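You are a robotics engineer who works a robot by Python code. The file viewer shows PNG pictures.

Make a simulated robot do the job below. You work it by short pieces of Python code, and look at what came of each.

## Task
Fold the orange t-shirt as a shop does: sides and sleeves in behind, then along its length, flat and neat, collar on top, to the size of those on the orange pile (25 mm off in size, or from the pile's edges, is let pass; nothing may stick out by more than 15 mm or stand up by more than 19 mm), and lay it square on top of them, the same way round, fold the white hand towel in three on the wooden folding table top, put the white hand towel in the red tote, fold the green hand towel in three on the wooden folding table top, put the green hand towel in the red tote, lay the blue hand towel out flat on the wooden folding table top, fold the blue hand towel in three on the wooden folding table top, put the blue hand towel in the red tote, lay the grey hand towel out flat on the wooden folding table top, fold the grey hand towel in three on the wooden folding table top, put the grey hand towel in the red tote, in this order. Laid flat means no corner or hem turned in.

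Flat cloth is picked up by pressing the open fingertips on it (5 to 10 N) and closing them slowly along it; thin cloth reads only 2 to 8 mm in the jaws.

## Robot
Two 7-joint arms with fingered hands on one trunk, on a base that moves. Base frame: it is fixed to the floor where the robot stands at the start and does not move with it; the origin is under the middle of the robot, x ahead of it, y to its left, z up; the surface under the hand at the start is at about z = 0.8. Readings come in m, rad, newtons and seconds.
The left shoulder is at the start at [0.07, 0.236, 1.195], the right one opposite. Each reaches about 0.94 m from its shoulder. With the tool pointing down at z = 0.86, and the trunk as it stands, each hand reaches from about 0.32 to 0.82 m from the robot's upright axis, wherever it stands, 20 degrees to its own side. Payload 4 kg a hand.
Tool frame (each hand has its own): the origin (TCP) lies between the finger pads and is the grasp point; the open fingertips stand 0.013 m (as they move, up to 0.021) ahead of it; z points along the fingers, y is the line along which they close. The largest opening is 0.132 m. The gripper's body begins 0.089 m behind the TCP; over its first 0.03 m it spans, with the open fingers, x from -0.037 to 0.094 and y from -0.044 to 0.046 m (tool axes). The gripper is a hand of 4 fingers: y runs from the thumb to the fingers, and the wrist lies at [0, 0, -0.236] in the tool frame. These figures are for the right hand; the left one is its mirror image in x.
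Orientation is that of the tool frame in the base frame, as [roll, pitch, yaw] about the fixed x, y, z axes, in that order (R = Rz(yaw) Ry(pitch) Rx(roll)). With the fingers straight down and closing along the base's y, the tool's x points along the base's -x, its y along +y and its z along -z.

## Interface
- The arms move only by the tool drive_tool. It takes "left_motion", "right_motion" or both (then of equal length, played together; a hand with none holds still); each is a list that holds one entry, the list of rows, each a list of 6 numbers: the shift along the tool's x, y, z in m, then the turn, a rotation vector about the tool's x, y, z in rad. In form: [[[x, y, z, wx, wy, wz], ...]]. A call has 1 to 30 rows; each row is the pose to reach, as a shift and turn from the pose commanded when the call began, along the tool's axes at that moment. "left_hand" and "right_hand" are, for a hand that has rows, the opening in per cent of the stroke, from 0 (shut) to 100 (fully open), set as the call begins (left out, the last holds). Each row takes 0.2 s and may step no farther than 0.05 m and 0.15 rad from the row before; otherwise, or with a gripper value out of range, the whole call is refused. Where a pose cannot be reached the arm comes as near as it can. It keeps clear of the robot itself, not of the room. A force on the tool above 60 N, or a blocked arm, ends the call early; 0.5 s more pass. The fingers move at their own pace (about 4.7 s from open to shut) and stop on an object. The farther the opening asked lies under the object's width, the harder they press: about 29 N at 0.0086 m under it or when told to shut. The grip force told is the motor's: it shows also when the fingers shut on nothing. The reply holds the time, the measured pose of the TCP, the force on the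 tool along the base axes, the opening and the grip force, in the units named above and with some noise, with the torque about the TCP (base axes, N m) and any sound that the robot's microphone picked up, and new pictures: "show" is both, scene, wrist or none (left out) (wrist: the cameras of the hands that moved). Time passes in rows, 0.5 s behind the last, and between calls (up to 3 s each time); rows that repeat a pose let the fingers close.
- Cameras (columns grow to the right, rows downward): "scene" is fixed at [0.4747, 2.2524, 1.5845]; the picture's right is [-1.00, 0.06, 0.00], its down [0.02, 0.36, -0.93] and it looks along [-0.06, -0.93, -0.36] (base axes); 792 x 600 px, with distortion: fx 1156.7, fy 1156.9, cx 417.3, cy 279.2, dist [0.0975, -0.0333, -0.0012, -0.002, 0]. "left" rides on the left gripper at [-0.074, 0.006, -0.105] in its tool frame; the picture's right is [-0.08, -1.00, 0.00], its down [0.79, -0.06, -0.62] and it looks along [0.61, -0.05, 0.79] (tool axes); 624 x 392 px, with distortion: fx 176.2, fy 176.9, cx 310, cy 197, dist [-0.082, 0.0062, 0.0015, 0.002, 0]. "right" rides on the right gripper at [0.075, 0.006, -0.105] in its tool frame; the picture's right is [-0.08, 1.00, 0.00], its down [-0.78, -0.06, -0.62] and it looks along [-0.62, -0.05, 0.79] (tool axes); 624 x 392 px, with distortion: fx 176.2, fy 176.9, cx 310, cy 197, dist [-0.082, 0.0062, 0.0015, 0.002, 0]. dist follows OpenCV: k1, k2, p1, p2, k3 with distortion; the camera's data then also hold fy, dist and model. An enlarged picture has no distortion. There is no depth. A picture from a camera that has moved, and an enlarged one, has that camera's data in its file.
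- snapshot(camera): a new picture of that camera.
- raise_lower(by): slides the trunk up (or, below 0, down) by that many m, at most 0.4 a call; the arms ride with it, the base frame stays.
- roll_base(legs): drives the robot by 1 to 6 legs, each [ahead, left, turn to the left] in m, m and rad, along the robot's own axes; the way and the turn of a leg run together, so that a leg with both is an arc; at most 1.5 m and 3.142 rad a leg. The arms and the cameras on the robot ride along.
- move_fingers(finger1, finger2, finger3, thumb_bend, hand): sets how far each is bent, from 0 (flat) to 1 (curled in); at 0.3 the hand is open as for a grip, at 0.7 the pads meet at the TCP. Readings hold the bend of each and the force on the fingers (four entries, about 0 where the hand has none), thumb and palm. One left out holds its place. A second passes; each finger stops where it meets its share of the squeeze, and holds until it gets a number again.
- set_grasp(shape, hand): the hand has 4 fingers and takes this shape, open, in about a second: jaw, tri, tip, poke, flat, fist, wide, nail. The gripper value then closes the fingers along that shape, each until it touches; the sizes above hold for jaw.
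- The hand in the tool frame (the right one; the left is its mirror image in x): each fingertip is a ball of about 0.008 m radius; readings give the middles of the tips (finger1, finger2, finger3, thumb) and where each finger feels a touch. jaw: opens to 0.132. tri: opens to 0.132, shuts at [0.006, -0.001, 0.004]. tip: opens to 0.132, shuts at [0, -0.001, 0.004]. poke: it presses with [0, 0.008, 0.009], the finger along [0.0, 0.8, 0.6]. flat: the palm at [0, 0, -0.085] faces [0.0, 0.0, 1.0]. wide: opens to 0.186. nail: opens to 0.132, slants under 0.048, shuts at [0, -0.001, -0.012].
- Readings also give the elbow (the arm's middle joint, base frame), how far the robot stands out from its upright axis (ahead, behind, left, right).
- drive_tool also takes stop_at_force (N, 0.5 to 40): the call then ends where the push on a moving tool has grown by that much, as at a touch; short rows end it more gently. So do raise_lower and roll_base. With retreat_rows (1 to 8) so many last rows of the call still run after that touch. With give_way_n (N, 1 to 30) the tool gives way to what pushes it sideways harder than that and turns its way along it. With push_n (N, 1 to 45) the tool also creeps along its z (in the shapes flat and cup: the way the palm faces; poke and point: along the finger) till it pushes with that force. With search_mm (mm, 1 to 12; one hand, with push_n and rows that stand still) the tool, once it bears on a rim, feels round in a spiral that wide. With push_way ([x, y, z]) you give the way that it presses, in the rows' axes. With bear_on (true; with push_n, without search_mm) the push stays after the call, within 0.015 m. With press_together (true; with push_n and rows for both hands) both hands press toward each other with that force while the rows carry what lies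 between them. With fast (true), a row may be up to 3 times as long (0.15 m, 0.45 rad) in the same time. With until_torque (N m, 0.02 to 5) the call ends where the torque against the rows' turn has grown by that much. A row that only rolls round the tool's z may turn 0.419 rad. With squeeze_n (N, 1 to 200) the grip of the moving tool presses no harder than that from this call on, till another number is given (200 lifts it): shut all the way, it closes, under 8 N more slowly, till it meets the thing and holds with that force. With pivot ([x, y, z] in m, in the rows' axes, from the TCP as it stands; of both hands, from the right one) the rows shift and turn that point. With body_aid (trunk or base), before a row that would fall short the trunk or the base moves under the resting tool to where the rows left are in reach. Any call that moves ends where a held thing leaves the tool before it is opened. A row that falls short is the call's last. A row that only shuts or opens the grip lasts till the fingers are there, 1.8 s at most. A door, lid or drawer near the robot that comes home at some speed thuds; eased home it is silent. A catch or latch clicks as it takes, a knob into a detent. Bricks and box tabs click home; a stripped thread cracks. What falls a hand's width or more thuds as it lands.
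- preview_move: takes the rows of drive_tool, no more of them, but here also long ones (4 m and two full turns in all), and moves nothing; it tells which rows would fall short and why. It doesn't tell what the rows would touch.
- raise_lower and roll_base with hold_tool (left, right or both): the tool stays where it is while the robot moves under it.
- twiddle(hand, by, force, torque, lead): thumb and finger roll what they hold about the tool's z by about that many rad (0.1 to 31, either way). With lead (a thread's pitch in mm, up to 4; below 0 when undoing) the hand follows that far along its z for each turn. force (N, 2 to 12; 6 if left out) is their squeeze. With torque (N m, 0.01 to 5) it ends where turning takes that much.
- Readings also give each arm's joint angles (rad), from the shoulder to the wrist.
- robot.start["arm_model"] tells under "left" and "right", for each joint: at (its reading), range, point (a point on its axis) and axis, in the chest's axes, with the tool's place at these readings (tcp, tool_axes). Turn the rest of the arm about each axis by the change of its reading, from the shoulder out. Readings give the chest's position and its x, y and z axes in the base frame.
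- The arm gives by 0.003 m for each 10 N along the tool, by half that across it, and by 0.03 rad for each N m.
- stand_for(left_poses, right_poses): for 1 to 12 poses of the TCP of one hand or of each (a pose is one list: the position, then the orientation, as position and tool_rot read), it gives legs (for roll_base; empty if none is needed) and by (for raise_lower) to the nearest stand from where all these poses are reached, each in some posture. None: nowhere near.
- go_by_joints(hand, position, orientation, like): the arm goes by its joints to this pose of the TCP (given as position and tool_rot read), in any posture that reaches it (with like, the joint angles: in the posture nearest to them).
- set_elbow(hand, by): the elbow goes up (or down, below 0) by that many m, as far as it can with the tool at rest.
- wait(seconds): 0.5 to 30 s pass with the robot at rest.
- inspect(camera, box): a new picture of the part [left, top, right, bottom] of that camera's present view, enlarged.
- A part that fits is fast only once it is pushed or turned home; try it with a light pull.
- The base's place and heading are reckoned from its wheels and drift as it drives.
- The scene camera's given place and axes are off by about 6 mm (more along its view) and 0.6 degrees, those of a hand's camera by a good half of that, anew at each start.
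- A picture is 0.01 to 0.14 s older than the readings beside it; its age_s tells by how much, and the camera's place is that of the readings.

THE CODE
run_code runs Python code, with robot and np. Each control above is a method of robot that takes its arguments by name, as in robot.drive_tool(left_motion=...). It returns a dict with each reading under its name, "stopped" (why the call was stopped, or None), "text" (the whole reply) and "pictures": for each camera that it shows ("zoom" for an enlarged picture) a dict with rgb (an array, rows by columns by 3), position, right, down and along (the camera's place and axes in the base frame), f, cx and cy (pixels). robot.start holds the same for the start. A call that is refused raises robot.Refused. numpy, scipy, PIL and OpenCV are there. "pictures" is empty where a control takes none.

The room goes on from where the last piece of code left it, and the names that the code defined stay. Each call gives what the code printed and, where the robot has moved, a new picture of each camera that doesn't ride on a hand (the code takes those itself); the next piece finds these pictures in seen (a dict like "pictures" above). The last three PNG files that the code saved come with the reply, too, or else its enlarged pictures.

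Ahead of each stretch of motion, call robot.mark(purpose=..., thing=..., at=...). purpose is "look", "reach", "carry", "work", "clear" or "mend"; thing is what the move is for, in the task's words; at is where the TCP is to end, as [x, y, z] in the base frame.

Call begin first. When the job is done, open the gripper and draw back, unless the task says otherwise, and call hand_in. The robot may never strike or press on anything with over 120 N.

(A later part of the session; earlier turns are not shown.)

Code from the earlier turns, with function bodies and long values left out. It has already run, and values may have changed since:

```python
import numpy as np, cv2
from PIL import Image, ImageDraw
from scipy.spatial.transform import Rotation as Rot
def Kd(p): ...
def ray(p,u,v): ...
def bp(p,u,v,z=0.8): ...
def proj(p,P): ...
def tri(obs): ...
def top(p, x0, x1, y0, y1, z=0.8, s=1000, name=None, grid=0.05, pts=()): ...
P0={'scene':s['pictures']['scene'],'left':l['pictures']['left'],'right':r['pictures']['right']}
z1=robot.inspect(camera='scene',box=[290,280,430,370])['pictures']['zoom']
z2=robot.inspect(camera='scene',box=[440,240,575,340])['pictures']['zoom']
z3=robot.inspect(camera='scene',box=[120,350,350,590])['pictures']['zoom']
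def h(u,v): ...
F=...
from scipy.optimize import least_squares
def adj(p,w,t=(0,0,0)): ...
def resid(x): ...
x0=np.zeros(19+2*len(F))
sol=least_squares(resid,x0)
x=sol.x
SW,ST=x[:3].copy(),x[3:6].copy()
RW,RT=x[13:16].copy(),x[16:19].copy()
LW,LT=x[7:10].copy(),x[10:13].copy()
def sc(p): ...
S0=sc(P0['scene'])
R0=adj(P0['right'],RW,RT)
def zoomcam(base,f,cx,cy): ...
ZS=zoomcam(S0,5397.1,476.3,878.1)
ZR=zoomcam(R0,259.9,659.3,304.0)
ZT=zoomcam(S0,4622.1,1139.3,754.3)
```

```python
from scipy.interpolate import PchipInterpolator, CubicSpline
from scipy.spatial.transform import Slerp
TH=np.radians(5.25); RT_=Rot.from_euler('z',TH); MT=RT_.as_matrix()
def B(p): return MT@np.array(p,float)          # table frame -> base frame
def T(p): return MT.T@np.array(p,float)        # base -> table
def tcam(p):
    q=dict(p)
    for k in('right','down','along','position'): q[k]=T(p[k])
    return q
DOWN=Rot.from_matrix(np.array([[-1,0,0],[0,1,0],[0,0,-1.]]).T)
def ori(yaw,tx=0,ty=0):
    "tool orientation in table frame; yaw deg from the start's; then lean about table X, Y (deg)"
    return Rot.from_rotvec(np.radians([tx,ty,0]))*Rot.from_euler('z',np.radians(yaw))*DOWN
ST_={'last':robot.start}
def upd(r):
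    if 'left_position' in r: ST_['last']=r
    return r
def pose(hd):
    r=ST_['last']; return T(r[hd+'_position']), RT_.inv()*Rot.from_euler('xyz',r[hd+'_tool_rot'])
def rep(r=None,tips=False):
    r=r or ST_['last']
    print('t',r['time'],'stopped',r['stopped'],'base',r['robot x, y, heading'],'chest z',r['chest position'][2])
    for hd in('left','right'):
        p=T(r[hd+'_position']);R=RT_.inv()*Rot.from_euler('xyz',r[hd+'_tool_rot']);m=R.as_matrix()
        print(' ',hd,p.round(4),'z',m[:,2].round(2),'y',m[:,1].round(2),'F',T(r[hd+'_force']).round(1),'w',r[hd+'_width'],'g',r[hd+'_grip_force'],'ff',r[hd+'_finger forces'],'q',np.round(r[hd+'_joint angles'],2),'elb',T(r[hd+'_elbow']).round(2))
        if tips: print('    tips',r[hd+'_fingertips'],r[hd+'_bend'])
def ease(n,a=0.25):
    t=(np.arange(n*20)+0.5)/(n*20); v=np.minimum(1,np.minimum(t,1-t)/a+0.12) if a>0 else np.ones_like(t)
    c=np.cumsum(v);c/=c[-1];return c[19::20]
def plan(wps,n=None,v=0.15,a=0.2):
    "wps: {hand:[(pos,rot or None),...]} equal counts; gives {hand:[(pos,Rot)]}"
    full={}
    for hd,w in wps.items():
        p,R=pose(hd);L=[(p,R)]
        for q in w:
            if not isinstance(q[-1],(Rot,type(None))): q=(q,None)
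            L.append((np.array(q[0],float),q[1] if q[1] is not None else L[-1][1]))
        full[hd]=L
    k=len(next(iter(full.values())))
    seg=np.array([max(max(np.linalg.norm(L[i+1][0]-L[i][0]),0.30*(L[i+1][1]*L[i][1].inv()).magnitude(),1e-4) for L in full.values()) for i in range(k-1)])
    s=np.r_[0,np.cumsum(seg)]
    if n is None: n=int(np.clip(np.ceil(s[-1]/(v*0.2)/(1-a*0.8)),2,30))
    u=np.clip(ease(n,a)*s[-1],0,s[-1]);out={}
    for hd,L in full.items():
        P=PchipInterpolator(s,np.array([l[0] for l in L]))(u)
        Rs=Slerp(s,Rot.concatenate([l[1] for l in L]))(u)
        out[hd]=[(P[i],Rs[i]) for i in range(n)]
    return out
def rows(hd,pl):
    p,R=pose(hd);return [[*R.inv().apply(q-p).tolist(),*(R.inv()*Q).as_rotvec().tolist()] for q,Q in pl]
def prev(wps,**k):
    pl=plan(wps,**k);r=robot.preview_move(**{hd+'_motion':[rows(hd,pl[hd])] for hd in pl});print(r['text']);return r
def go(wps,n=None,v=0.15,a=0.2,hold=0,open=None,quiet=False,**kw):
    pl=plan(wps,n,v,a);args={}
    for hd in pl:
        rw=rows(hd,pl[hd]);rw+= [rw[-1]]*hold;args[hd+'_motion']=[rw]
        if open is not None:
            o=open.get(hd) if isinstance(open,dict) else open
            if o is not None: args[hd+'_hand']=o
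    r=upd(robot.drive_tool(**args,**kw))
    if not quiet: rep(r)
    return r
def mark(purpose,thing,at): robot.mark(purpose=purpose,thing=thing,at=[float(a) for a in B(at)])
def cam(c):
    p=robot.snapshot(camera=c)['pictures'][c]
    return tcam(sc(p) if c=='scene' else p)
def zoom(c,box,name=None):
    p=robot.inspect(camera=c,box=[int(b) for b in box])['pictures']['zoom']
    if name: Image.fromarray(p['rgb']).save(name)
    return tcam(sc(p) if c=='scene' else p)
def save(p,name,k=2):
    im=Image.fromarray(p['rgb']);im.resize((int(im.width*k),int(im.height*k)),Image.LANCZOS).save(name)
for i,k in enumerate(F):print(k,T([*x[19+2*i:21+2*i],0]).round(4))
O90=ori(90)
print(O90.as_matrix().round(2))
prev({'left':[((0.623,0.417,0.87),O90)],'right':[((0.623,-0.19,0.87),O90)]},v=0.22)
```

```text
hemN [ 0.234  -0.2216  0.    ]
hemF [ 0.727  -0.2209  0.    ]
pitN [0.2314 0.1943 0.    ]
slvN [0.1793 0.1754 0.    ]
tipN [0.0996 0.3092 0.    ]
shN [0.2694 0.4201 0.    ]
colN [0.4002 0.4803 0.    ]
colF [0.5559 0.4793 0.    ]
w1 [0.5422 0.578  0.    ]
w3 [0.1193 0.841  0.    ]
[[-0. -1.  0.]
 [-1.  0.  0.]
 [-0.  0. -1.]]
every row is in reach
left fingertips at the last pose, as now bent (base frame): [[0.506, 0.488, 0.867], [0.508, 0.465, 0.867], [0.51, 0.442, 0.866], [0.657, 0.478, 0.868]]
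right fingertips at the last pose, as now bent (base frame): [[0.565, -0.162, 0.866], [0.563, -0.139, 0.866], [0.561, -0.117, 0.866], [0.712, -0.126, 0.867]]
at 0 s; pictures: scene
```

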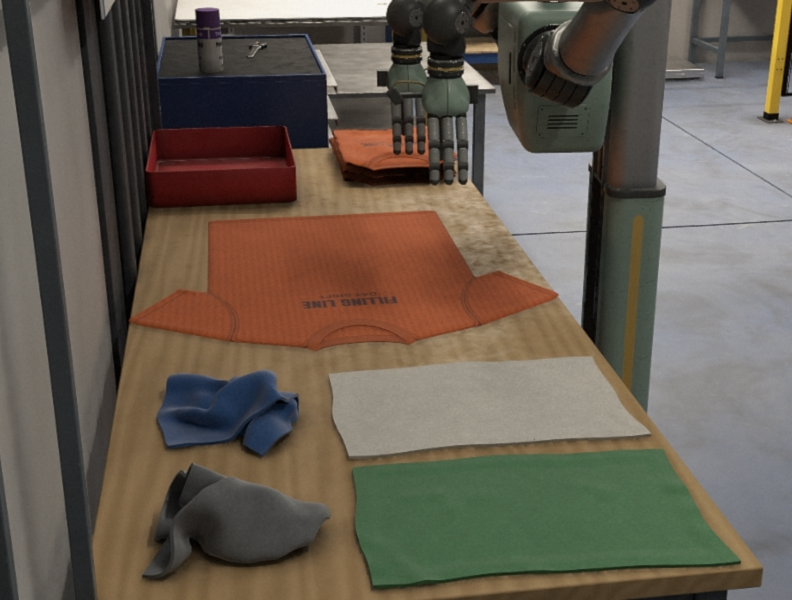

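```python
mark('reach','orange t-shirt',(0.623,0.417,0.815))
r=go({'left':[((0.54,0.40,0.98),ori(65)),((0.623,0.417,0.86),O90)],'right':[((0.54,-0.14,0.97),ori(65)),((0.623,-0.19,0.86),O90)]},v=0.2,open=36)
rep(tips=True)
cl,cr=cam('left'),cam('right')
save(cl,'l.png');save(cr,'r.png')
zp=zoom('scene',[315,110,485,200],'z1.png')
```

```text
t 4.4 stopped None base [0.0048, -0.0012, -0.001] chest z 1.1952
  left [0.6224 0.4169 0.8617] z [ 0. -0. -1.] y [-1.  0. -0.] F [0.5 0.1 0.2] w 0.0475 g 0.0 ff [0.0, 0.1, 0.0, 0.0, 0.0, 0.0] q [-1.03  2.39  0.43  1.38 -0.88  0.52 -0.9 ] elb [0.35 0.43 1.31]
  right [ 0.6229 -0.1897  0.8608] z [ 0.  0. -1.] y [-1. -0. -0.] F [ 0.   0.2 -0.1] w 0.048 g 0.1 ff [0.0, 0.0, 0.1, 0.1, 0.0, 0.1] q [ 1.86  0.22 -2.24  1.26 -1.07  0.44 -0.61] elb [ 0.38 -0.32  1.28]
t 4.4 stopped None base [0.0048, -0.0012, -0.001] chest z 1.1952
  left [0.6224 0.4169 0.8617] z [ 0. -0. -1.] y [-1.  0. -0.] F [0.5 0.1 0.2] w 0.0475 g 0.0 ff [0.0, 0.1, 0.0, 0.0, 0.0, 0.0] q [-1.03  2.39  0.43  1.38 -0.88  0.52 -0.9 ] elb [0.35 0.43 1.31]
    tips [[-0.023, 0.0321, 0.005], [0.0004, 0.0316, 0.0049], [0.023, 0.0322, 0.0047], [0.0001, -0.0335, 0.0044]] [0.56, 0.56, 0.56, 0.56]
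  right [ 0.6229 -0.1897  0.8608] z [ 0.  0. -1.] y [-1. -0. -0.] F [ 0.   0.2 -0.1] w 0.048 g 0.1 ff [0.0, 0.0, 0.1, 0.1, 0.0, 0.1] q [ 1.86  0.22 -2.24  1.26 -1.07  0.44 -0.61] elb [ 0.38 -0.32  1.28]
    tips [[0.0233, 0.0311, 0.0048], [0.0003, 0.0311, 0.0053], [-0.0231, 0.0318, 0.0048], [0.0002, -0.0328, 0.0035]] [0.56, 0.56, 0.56, 0.55]
at 4 s; pictures: scene, l.png, r.png, z1.png
```

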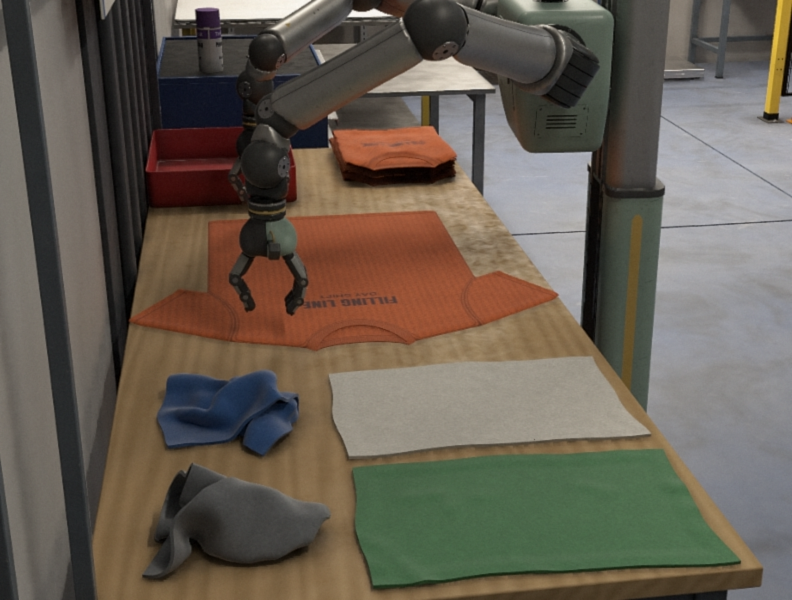

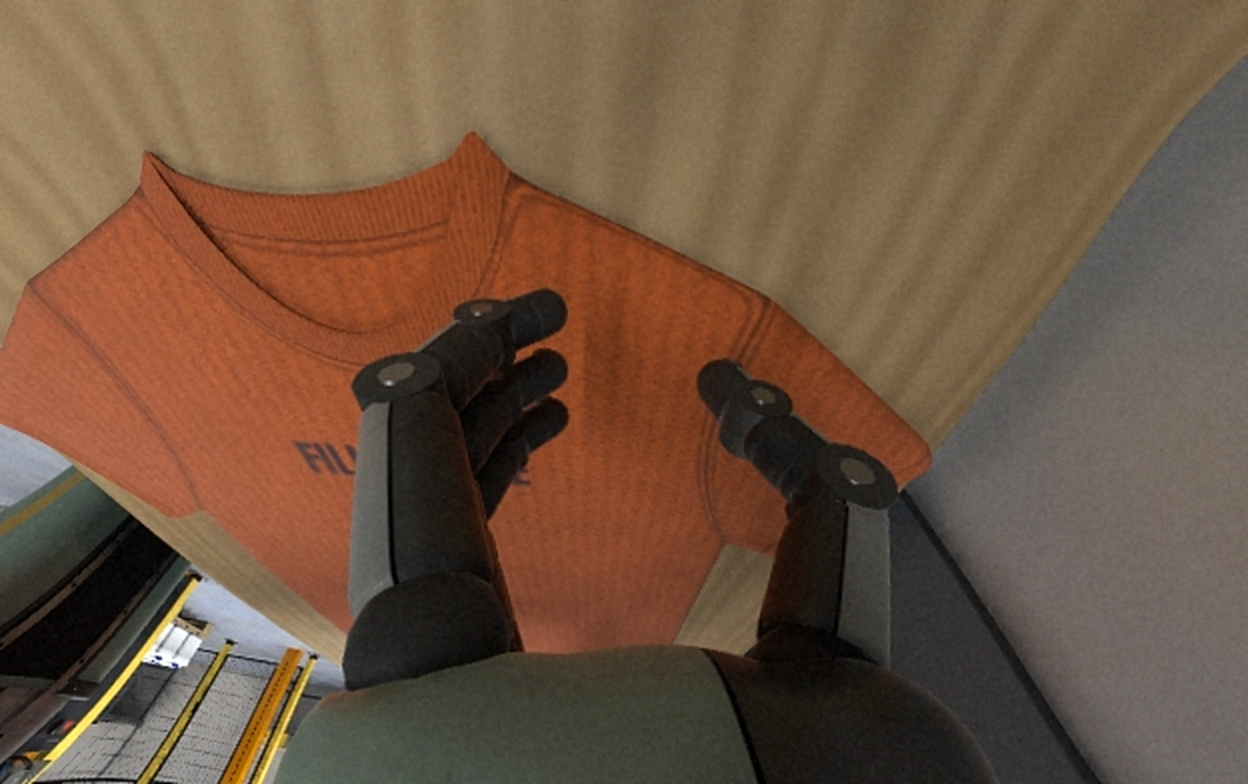

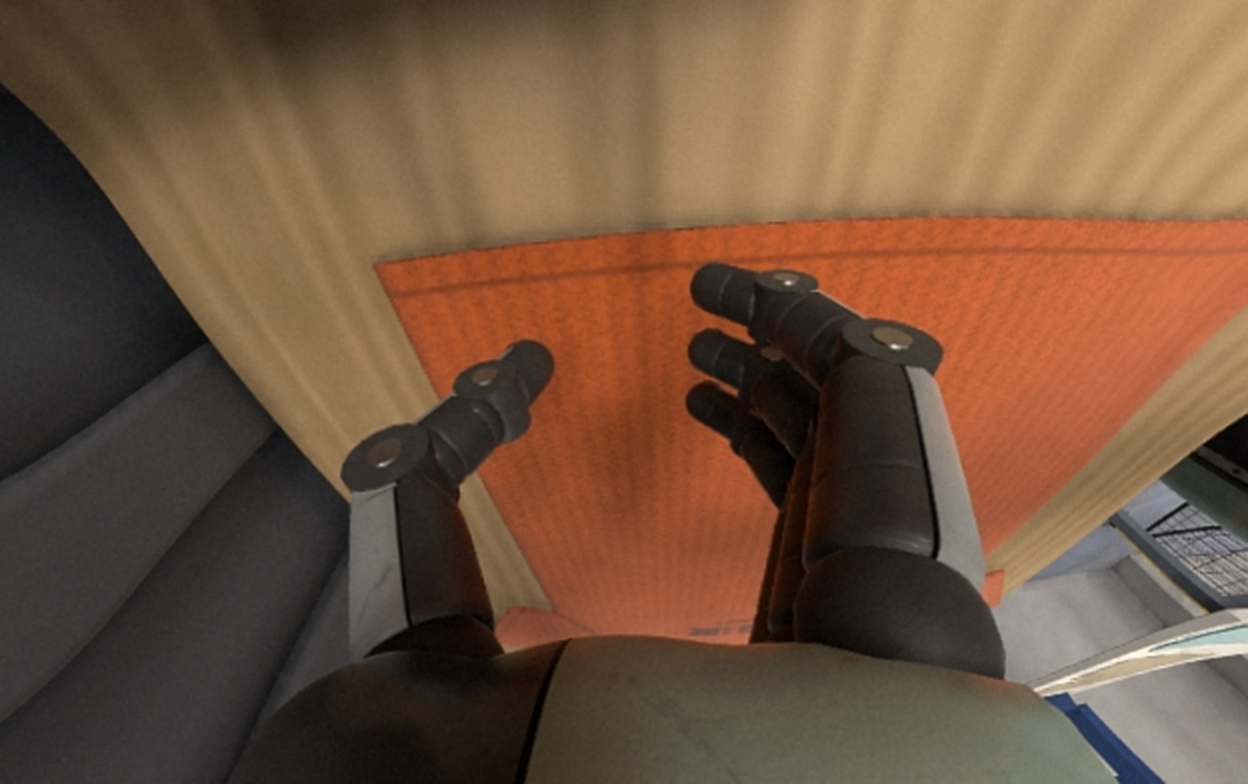

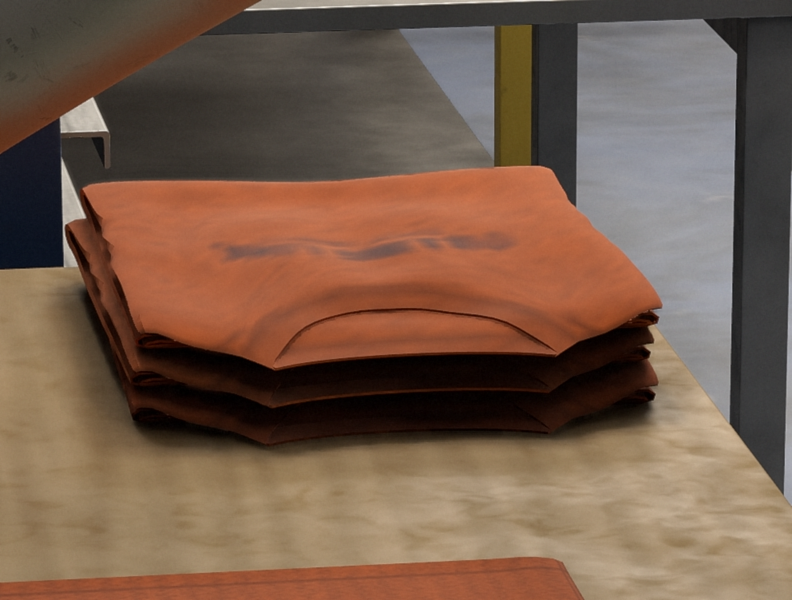

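```python
for nm,uv,z in (('colF',(275,367),.848),('colN',(557,354),.848),('shF',(139,335),.855),('shN',(662,308),.855),('botF',(82,188),.86),('botN',(551,170),.86),('b shF',(133,417),.81),('b shN',(656,396),.81),('b colF',(270,443),.808),('b colN',(552,432),.808)):
    print(nm,bp(zp,*uv,z).round(3))
ZT0=0.805
print('L',[bp(cl,*h(*a),ZT0).round(4) for a in((148,151),(472,131),(512,175),(773,299),(932,459),(724,544),(26,286))])
print('R',[bp(cr,*h(*a),ZT0).round(4) for a in((375,264),(640,232),(900,216),(1240,219),(545,600))])
prev({'left':[((0.623,0.417,0.815),O90),((0.54,0.417,0.95),O90),((0.35,0.417,1.07),O90)],'right':[((0.623,-0.19,0.815),O90),((0.54,-0.19,0.95),O90),((0.35,-0.19,1.07),O90)]},v=0.15);
```

```text
colF [ 0.34  -0.433  0.848]
colN [ 0.194 -0.435  0.848]
shF [ 0.404 -0.48   0.855]
shN [ 0.129 -0.49   0.855]
botF [ 0.405 -0.781  0.86 ]
botN [ 0.135 -0.782  0.86 ]
b shF [ 0.408 -0.485  0.81 ]
b shN [ 0.133 -0.482  0.81 ]
b colF [ 0.343 -0.433  0.808]
b colN [ 0.198 -0.43   0.808]
L [array([0.4038, 0.488 , 0.805 ]), array([0.5591, 0.4896, 0.805 ]), array([0.5737, 0.4745, 0.805 ]), array([0.6963, 0.4302, 0.805 ]), array([0.86  , 0.3227, 0.805 ]), array([0.7321, 0.2018, 0.805 ]), array([0.2599, 0.423 , 0.805 ])]
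R [array([ 0.7373, -0.2256,  0.805 ]), array([ 0.6126, -0.2273,  0.805 ]), array([ 0.4986, -0.2294,  0.805 ]), array([ 0.3079, -0.2312,  0.805 ]), array([0.7347, 0.1461, 0.805 ])]
every row is in reach
left fingertips at the last pose, as now bent (base frame): [[0.276, 0.466, 1.065], [0.278, 0.443, 1.065], [0.28, 0.42, 1.065], [0.344, 0.449, 1.066]]
right fingertips at the last pose, as now bent (base frame): [[0.337, -0.184, 1.066], [0.335, -0.161, 1.066], [0.333, -0.138, 1.066], [0.399, -0.155, 1.068]]
at 4 s; pictures: scene
```

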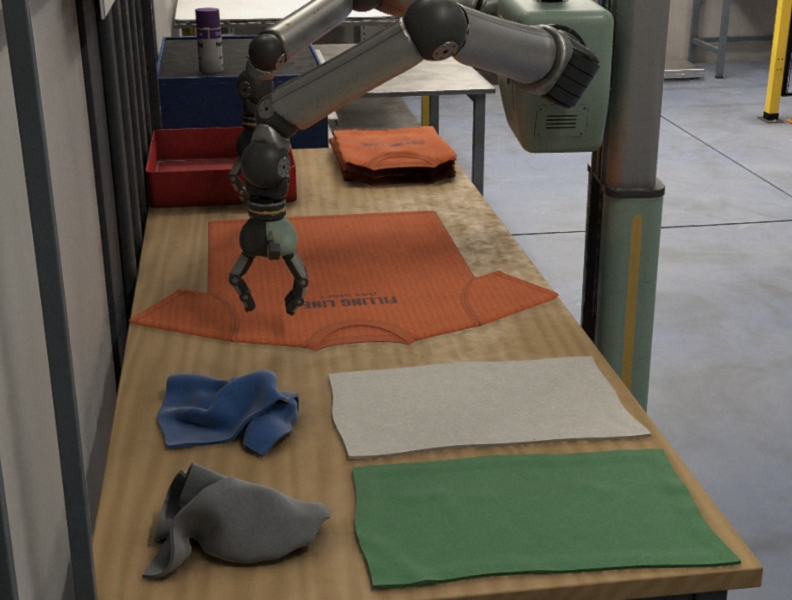

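```python
for hd,c in(('left',cl),('right',cr)):
    p,R=pose(hd);tp=p+R.apply(np.array(ST_['last'][hd+'_fingertips']))
    uv=proj(c,tp);im=cv2.resize(c['rgb'],None,fx=5,fy=5,interpolation=cv2.INTER_CUBIC)
    im=np.clip(im*1.6,0,255).astype(np.uint8)
    for q,t in zip(uv,tp):
        d=np.dot(t-c['position'],c['along'])
        cv2.circle(im,(int(q[0]*5+2),int(q[1]*5+2)),int(0.008/d*176*5),(0,255,0),1)
    Image.fromarray(im[600:1200,1100:2100]).save(hd[0]+'.png')
```

```text
at 4 s; pictures: l.png, r.png
```

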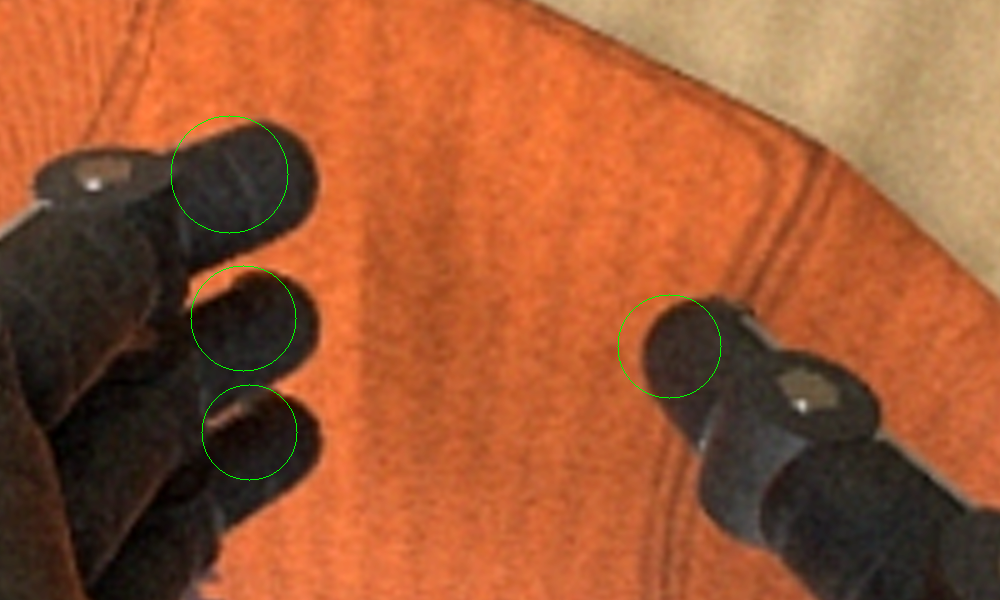

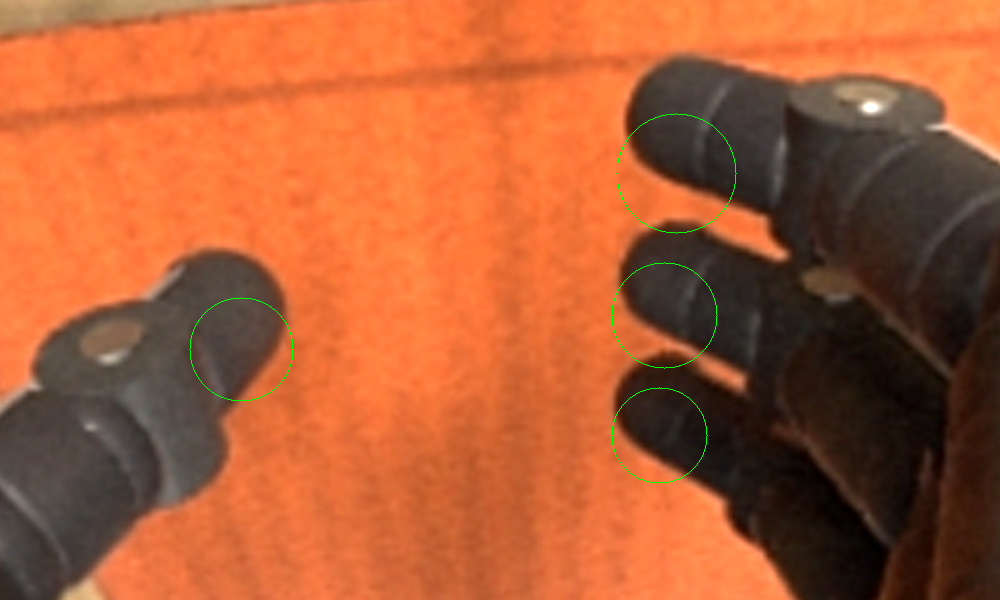

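```python
def tpose(r,hd): return T(r[hd+'_position']), RT_.inv()*Rot.from_euler('xyz',r[hd+'_tool_rot'])
def mount(c,R,m,dt=(0,0,0)): return adj(c,R.apply(m[:3]),R.apply(m[3:6])+np.array(dt))
r1=ST_['last']
views={'left':('left',tcam(P0['left']),tpose(robot.start,'left')),'right':('right',tcam(P0['right']),tpose(robot.start,'right')),
 'l1':('left',cl,tpose(r1,'left')),'r1':('right',cr,tpose(r1,'right'))}
G={k:dict(v) for k,v in F.items()}
G['colN']['l1']=(148,151);G['colF']['l1']=(472,131);G['shN']['l1']=(26,286);G['hemF']['r1']=(375,264)
G['shF']=dict(scene=(466,681),l1=(773,299));G['tipF']=dict(scene=(260,641),l1=(932,459));G['pitF']=dict(scene=(415,585),l1=(724,544))
G['slvF']=dict(scene=(358,579),r1=(511,607))
tipobs={'l1':[(261,180),(267,324),(273,440),(695,348)],'r1':[(686,115),(672,273),(662,400),(235,300)]}
def resid(x):
    ms={'left':x[7:13],'right':x[13:19]};zt=x[6];out=[]
    cams={'scene':tcam(adj(P0['scene'],x[:3],x[3:6]))}
    for i,(k,(hd,c,(p,R))) in enumerate(views.items()):
        dt=x[19+3*i:22+3*i];cams[k]=mount(c,R,ms[hd],dt);out+=list(dt/0.0025)
        if k in tipobs:
            tp=p+dt+R.apply(np.array(r1[hd+'_fingertips']))
            o=(np.array(tipobs[k])+[1100,600]-2)/5
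            out+=list(((proj(cams[k],tp)-o)/0.7).ravel())
    for i,(k,f) in enumerate(G.items()):
        X=np.array([x[31+2*i],x[32+2*i],zt])
        for c,uv in f.items(): out+=list((proj(cams[c],X)[0]-np.array(h(*uv)))/0.7)
    out+=list(x[:3]/0.01)+list(x[3:6]/0.006)+list(x[7:10]/0.006)+list(x[10:13]/0.004)+list(x[13:16]/0.006)+list(x[16:19]/0.004)+[(zt-0.8)/0.01]
    return np.array(out)
x0=np.zeros(31+2*len(G));x0[6]=0.803
for i,(k,f) in enumerate(G.items()): x0[31+2*i:33+2*i]=bp(tcam(S0),*h(*f['scene']))[:2]
sol=least_squares(resid,x0,loss='soft_l1');xx=sol.x
print(sol.cost,xx[:7].round(4),'\n',xx[7:19].round(4),'\n',xx[19:31].round(4))
for i,k in enumerate(G):print(k,xx[31+2*i:33+2*i].round(4))
```

```text
35.06088531411889 [-0.0047  0.005  -0.008  -0.0077  0.0031 -0.005   0.8055] 
 [ 0.0085 -0.0008 -0.007  -0.0001  0.0055  0.0007  0.0038 -0.0011 -0.0002
 -0.0075 -0.0002 -0.0005] 
 [ 0.003   0.0002 -0.0012 -0.0016  0.0008  0.0027  0.0018 -0.0025 -0.0005
 -0.0015  0.0002  0.0002]
hemN [ 0.2406 -0.2219]
hemF [ 0.7367 -0.2176]
pitN [0.2353 0.1955]
slvN [0.1833 0.1768]
tipN [0.1036 0.3104]
shN [0.2716 0.422 ]
colN [0.4041 0.4841]
colF [0.5579 0.4868]
w1 [0.5451 0.5845]
w3 [0.121  0.8417]
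shF [0.6932 0.429 ]
tipF [0.8602 0.3208]
pitF [0.7319 0.2023]
slvF [0.7831 0.1812]
at 4 s; pictures: none, as the robot has not moved
```

```python
SW,ST=xx[:3].copy(),xx[3:6].copy(); MS={'left':xx[7:13].copy(),'right':xx[13:19].copy()}
def fix(c,p):
    return tcam(sc(p)) if c=='scene' else mount(tcam(p),pose(c)[1],MS[c])
def cam(c): return fix(c,robot.snapshot(camera=c)['pictures'][c])
def zoom(c,box,name=None):
    p=robot.inspect(camera=c,box=[int(b) for b in box])['pictures']['zoom']
    if name: Image.fromarray(p['rgb']).save(name)
    return fix(c,p)
def still(hands,n,open=None,quiet=False,**kw):
    args={hd+'_motion':[[[0]*6]*n] for hd in hands}
    if open is not None:
        for hd in hands: args[hd+'_hand']=open
    r=upd(robot.drive_tool(**args,**kw))
    if not quiet: rep(r)
    return r
LR=('left','right')
go({'left':[((0.620,0.424,0.824),O90)],'right':[((0.630,-0.189,0.824),O90)]},n=3)
r=still(LR,6,push_n=7);print(r['text'][:600])
```

```text
t 5.5 stopped None base [0.0048, -0.0012, -0.001] chest z 1.196
  left [0.62   0.4239 0.8242] z [-0. -0. -1.] y [-1.  0.  0.] F [0.5 0.4 0.2] w 0.0475 g 0.2 ff [0.1, 0.0, 0.0, 0.0, 0.0, 0.0] q [-1.11  2.39  0.43  1.35 -0.82  0.48 -0.89] elb [0.36 0.43 1.29]
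  right [ 0.6292 -0.1892  0.825 ] z [-0.01 -0.   -1.  ] y [-1.    0.    0.01] F [0.3 0.2 0.1] w 0.048 g 0.2 ff [0.1, 0.0, 0.0, 0.1, 0.1, 0.0] q [ 1.76  0.2  -2.19  1.15 -1.1   0.4  -0.67] elb [ 0.39 -0.32  1.24]
t 6.8 stopped None base [0.0048, -0.0012, -0.001] chest z 1.1962
  left [0.6198 0.4239 0.8164] z [-0. -0. -1.] y [-1.  0.  0.] F [0.1 0.6 7.1] w 0.0477 g 0.0 ff [0.1, 0.1, 0.0, 0.1, 0.0, 0.0] q [-1.14  2.39  0.43  1.33 -0.8   0.49 -0.89] elb [0.36 0.43 1.28]
  right [ 0.6296 -0.1895  0.8155] z [-0.01 -0.   -1.  ] y [-1.    0.    0.01] F [-0.6  0.6  7.1] w 0.048 g 0.0 ff [0.0, 0.0, 0.0, 0.1, 0.1, 0.0] q [ 1.74  0.19 -2.2   1.13 -1.09  0.4  -0.68] elb [ 0.39 -0.31  1.23]
time: 6.8
left_position: [0.5784, 0.4788, 0.8164]
left_tool_rot: [3.14, -0.002, -1.48]
left_force: [0.0, 0.6, 7.1]
left_mean force: [0.3, 0.19, 2.5]
left_ft_torque: [0.0, 0.24, -0.01]
left_width: 0.0477
left_grip_force: 0.0
left_shape: jaw
left_bend: [0.56, 0.56, 0.56, 0.55]
left_finger forces: [0.1, 0.1, 0.0, 0.1, 0.0, 0.0]
left_fingertips: [[-0.0231, 0.0311, 0.0046], [-0.0012, 0.0308, 0.005], [0.0233, 0.0308, 0.0045], [0.0001, -0.0335, 0.0044]]
left_joint angles: [-1.138, 2.393, 0.431, 1.328, -0.805, 0.487, -0.888]
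left_elbow: [0.3209, 0.4621, 1.281]
right_position: [0.6443, -0.1311, 0.8155]
at 7 s; pictures: scene
```

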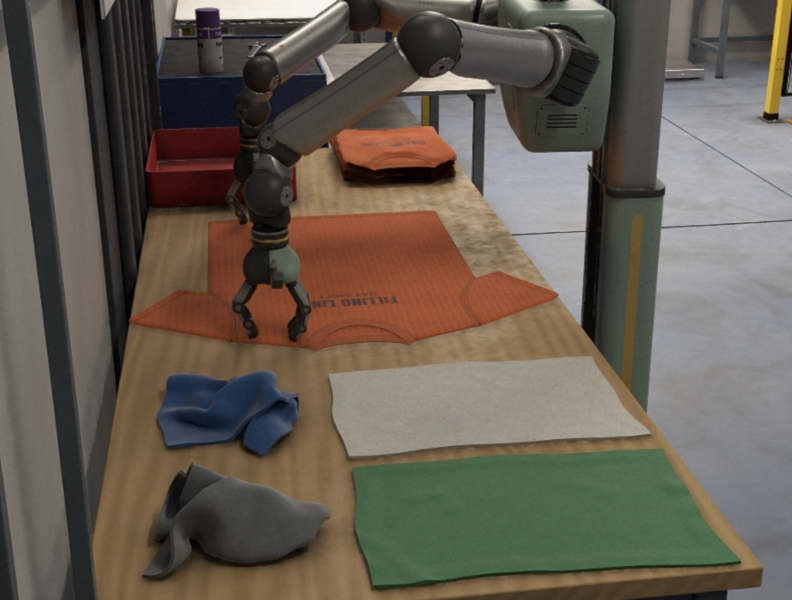

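```python
def tq():
    r=ST_['last']
    for hd in LR:
        p,R=pose(hd);print('  ',hd,'tool torque',R.inv().apply(T(r[hd+'_ft_torque'])).round(2),'tool F',R.inv().apply(T(r[hd+'_force'])).round(1))
tq()
ax={hd:pose(hd)[1].inv().apply([0,np.radians(1.2),0]) for hd in LR};print(ax)
r=upd(robot.drive_tool(**{hd+'_motion':[[[0,0,0,*ax[hd].tolist()]]*3] for hd in LR},push_n=8));rep(tips=True);tq()
```

```text
left tool torque [-0.24 -0.02  0.01] tool F [-0.6 -0.  -7.1]
   right tool torque [-0.09  0.11 -0.02] tool F [-0.5  0.6 -7.1]
{'left': array([-2.09439019e-02,  1.75226118e-05, -4.18600052e-05]), 'right': array([-2.09437552e-02,  8.05205854e-05, -4.14378930e-05])}
t 7.9 stopped None base [0.0048, -0.0012, -0.001] chest z 1.1961
  left [0.6205 0.4236 0.8163] z [-0.02  0.   -1.  ] y [-1.    0.    0.02] F [0.7 0.8 8.7] w 0.0473 g 0.2 ff [0.0, 0.1, 0.0, 0.0, 0.0, 0.0] q [-1.15  2.41  0.43  1.3  -0.81  0.52 -0.89] elb [0.37 0.43 1.28]
    tips [[-0.0224, 0.0318, 0.0053], [0.0002, 0.032, 0.0047], [0.023, 0.0319, 0.005], [-0.0001, -0.0335, 0.0033]] [0.56, 0.56, 0.56, 0.55]
  right [ 0.6302 -0.1896  0.8161] z [-0.02  0.   -1.  ] y [-1.    0.01  0.02] F [-0.6  0.1  7.8] w 0.0462 g 0.1 ff [0.0, 0.1, 0.0, 0.0, 0.0, 0.0] q [ 1.74  0.18 -2.2   1.11 -1.09  0.41 -0.69] elb [ 0.39 -0.31  1.23]
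    tips [[0.0227, 0.0319, 0.0055], [0.0004, 0.0323, 0.0057], [-0.0231, 0.0318, 0.0048], [-0.0001, -0.0334, 0.0036]] [0.56, 0.56, 0.56, 0.56]
   left tool torque [-0.14  0.03  0.01] tool F [-0.8 -0.5 -8.7]
   right tool torque [ 0.17  0.05 -0.02] tool F [-0.1  0.7 -7.8]
at 8 s; pictures: scene
```

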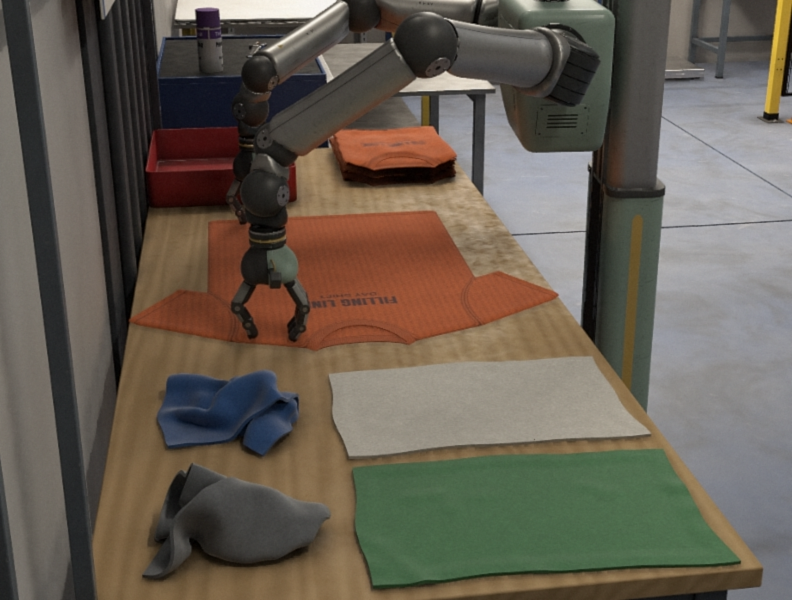

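```python
r=still(LR,9,open=0,push_n=8,quiet=True);rep(tips=True);tq()
cl,cr=cam('left'),cam('right')
save(cl,'l.png');save(cr,'r.png')
zp=zoom('scene',[180,190,380,360],'z1.png')
```

```text
t 12.5 stopped None base [0.0048, -0.0012, -0.001] chest z 1.1961
  left [0.6213 0.4229 0.8167] z [-0.02 -0.   -1.  ] y [-1.    0.    0.02] F [ 0.1 -1.   8.2] w 0.0 g 28.7 ff [0.0, 0.0, 0.0, 0.0, 0.0, 0.1] q [-1.15  2.41  0.43  1.3  -0.81  0.52 -0.89] elb [0.37 0.43 1.28]
    tips [[-0.0228, -0.0107, -0.0018], [0.0001, 0.0125, 0.006], [0.023, 0.0, 0.0029], [0.0, -0.0052, 0.0021]] [0.79, 0.67, 0.73, 0.71]
  right [ 0.6309 -0.1888  0.8162] z [-0.02  0.   -1.  ] y [-1.    0.    0.02] F [1.1 2.1 8.4] w 0.0 g 29.0 ff [0.1, 0.0, 0.0, 0.0, 0.0, 0.0] q [ 1.73  0.18 -2.2   1.1  -1.09  0.42 -0.69] elb [ 0.39 -0.31  1.23]
    tips [[0.0225, -0.0124, -0.0021], [-0.0003, 0.0101, 0.0061], [-0.0231, -0.003, 0.0023], [0.0001, -0.0081, 0.0019]] [0.79, 0.69, 0.75, 0.7]
   left tool torque [-0.05  0.09  0.05] tool F [ 1.   0.1 -8.2]
   right tool torque [-0.01  0.01 -0.03] tool F [-2.1 -0.9 -8.4]
at 13 s; pictures: scene, l.png, r.png, z1.png
```

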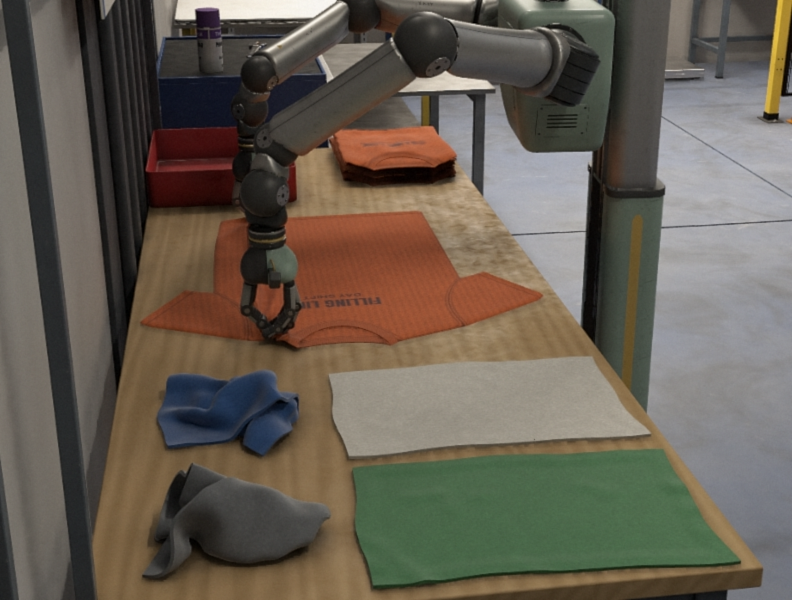

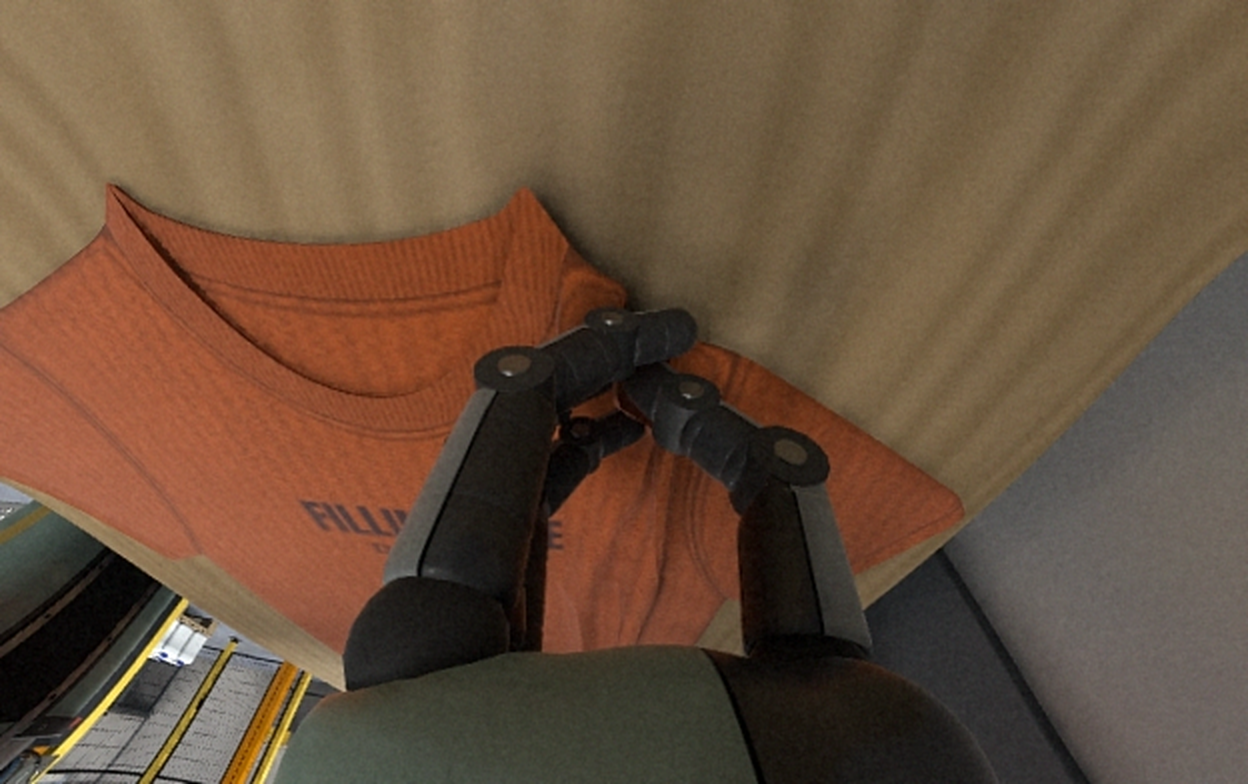

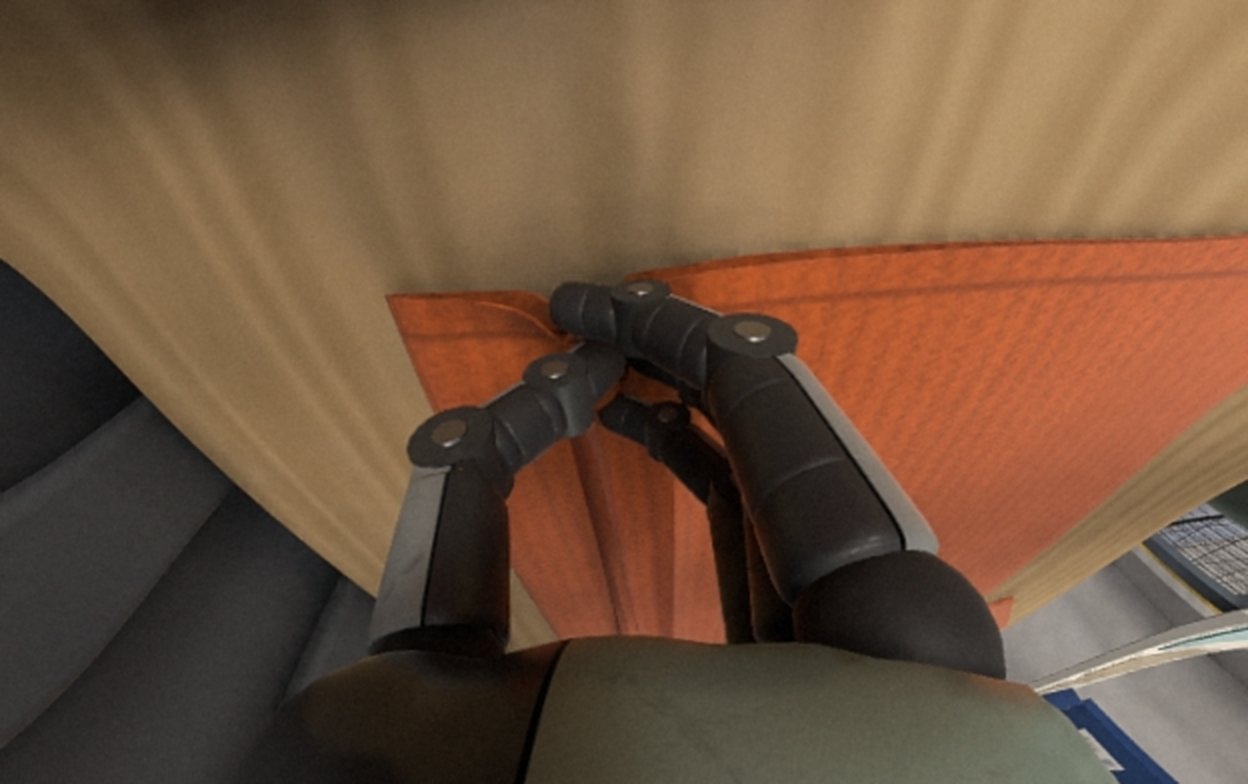

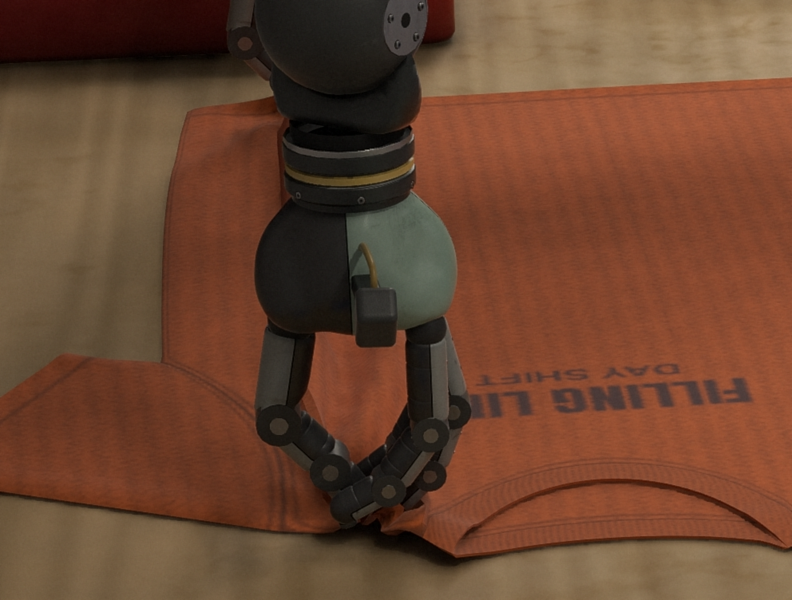

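```python
mark('work','orange t-shirt',(0.36,0.424,1.07))
go({'left':[((0.605,0.425,0.86),O90),((0.545,0.426,0.94),O90)],'right':[((0.615,-0.191,0.86),O90),((0.555,-0.192,0.94),O90)]},v=0.1)
cl,cr=cam('left'),cam('right')
save(cl,'l.png');save(cr,'r.png')
zp=zoom('scene',[150,150,450,370],'z1.png')
```

```text
t 14.8 stopped None base [0.0048, -0.0012, -0.001] chest z 1.1961
  left [0.5432 0.4256 0.9363] z [ 0.    0.01 -1.  ] y [-1. -0. -0.] F [ 0.1 -2.7 -0.4] w 0.0 g 28.8 ff [0.0, 0.0, 0.0, 0.0, 0.0, 0.0] q [-0.64  2.24  0.3   1.72 -1.05  0.45 -0.89] elb [0.27 0.48 1.36]
  right [ 0.554  -0.1921  0.937 ] z [-0. -0. -1.] y [-1.   -0.01  0.  ] F [ 0.8  2.8 -0.5] w 0.0 g 29.4 ff [0.0, 0.1, 0.0, 0.0, 0.0, 0.0] q [ 1.99  0.42 -2.04  1.6  -1.26  0.37 -0.51] elb [ 0.34 -0.38  1.32]
at 15 s; pictures: scene, l.png, r.png, z1.png
```

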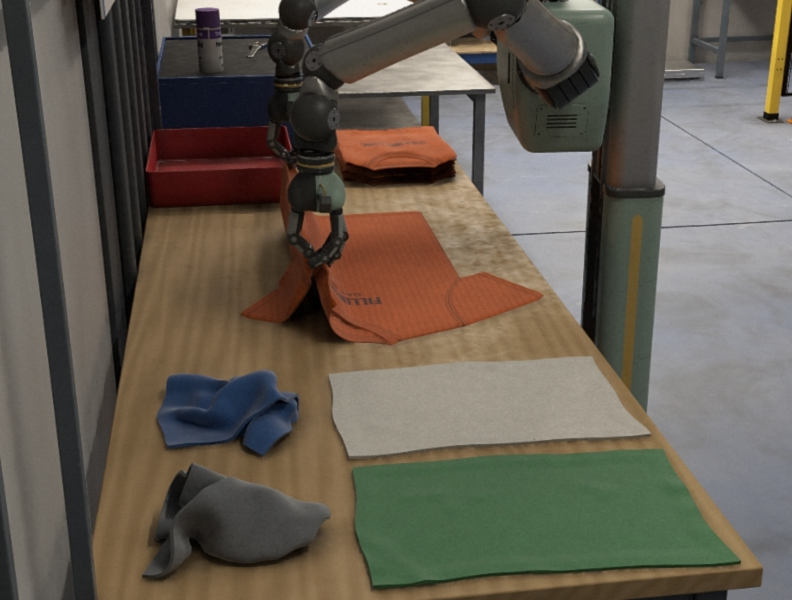

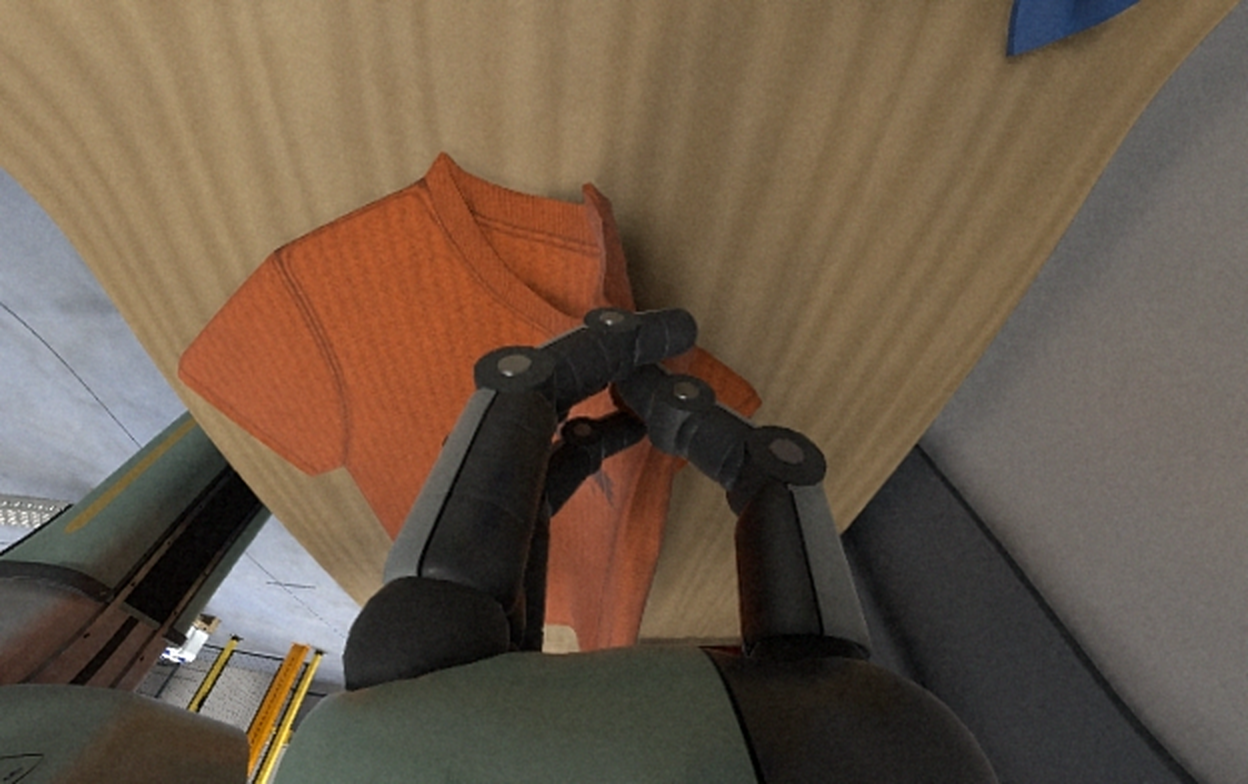

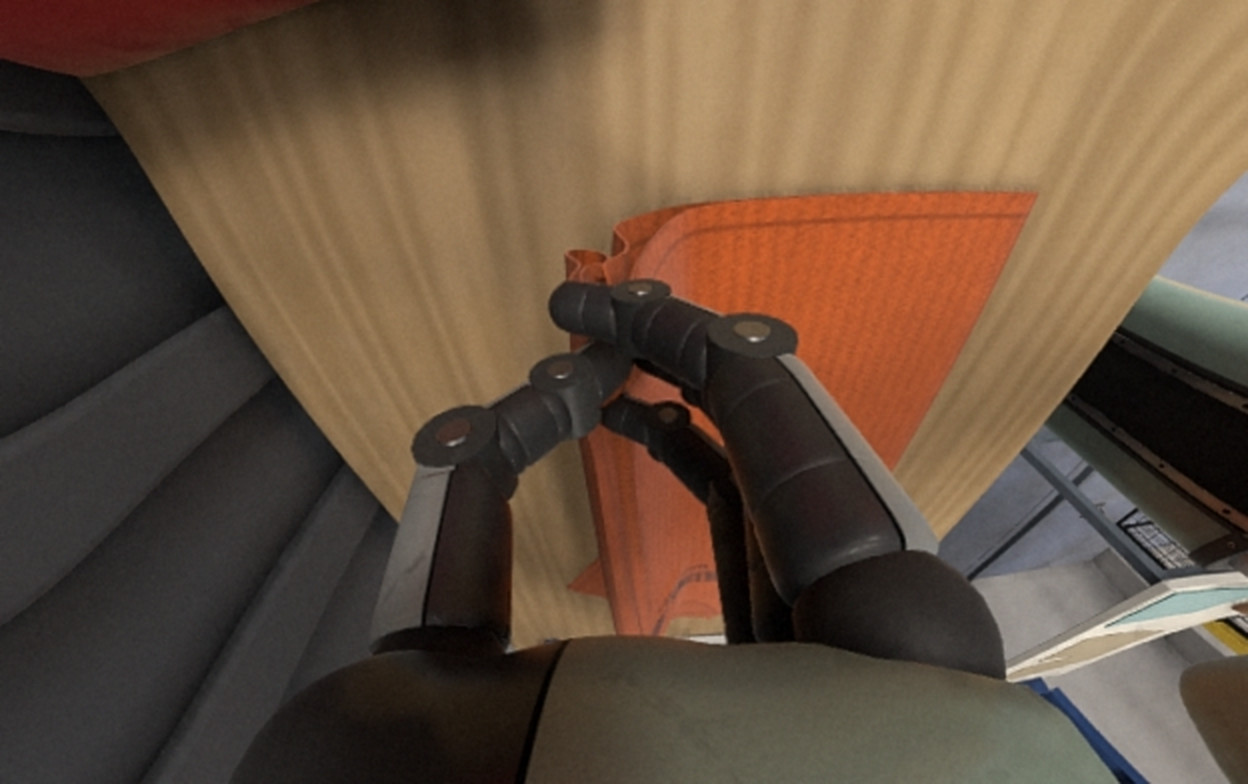

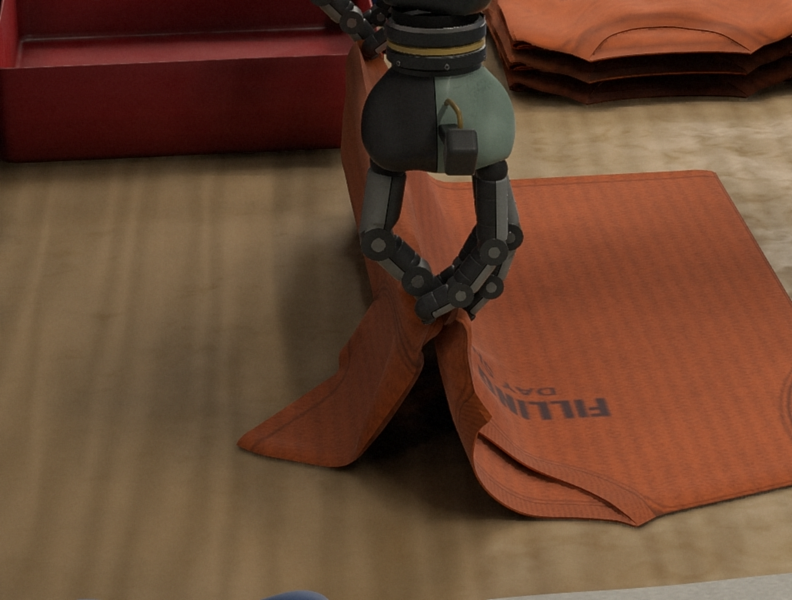

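```python
def zb(c,box,name,g=1.0):
    p=zoom(c,box);im=(255*(p['rgb']/255.)**(1/g)).astype(np.uint8)
    im=Image.fromarray(im);k=max(1,900//im.width+ (1 if im.width<700 else 0));im.resize((im.width*k,im.height*k),Image.LANCZOS).save(name);return p
zr=zb('right',[255,85,375,175],'r.png',1.3)
zl=zb('left',[250,75,400,225],'l.png',1.3)
zs=zb('scene',[260,140,380,240],'z1.png',1.3)
```

```text
at 15 s; pictures: r.png, l.png, z1.png
```

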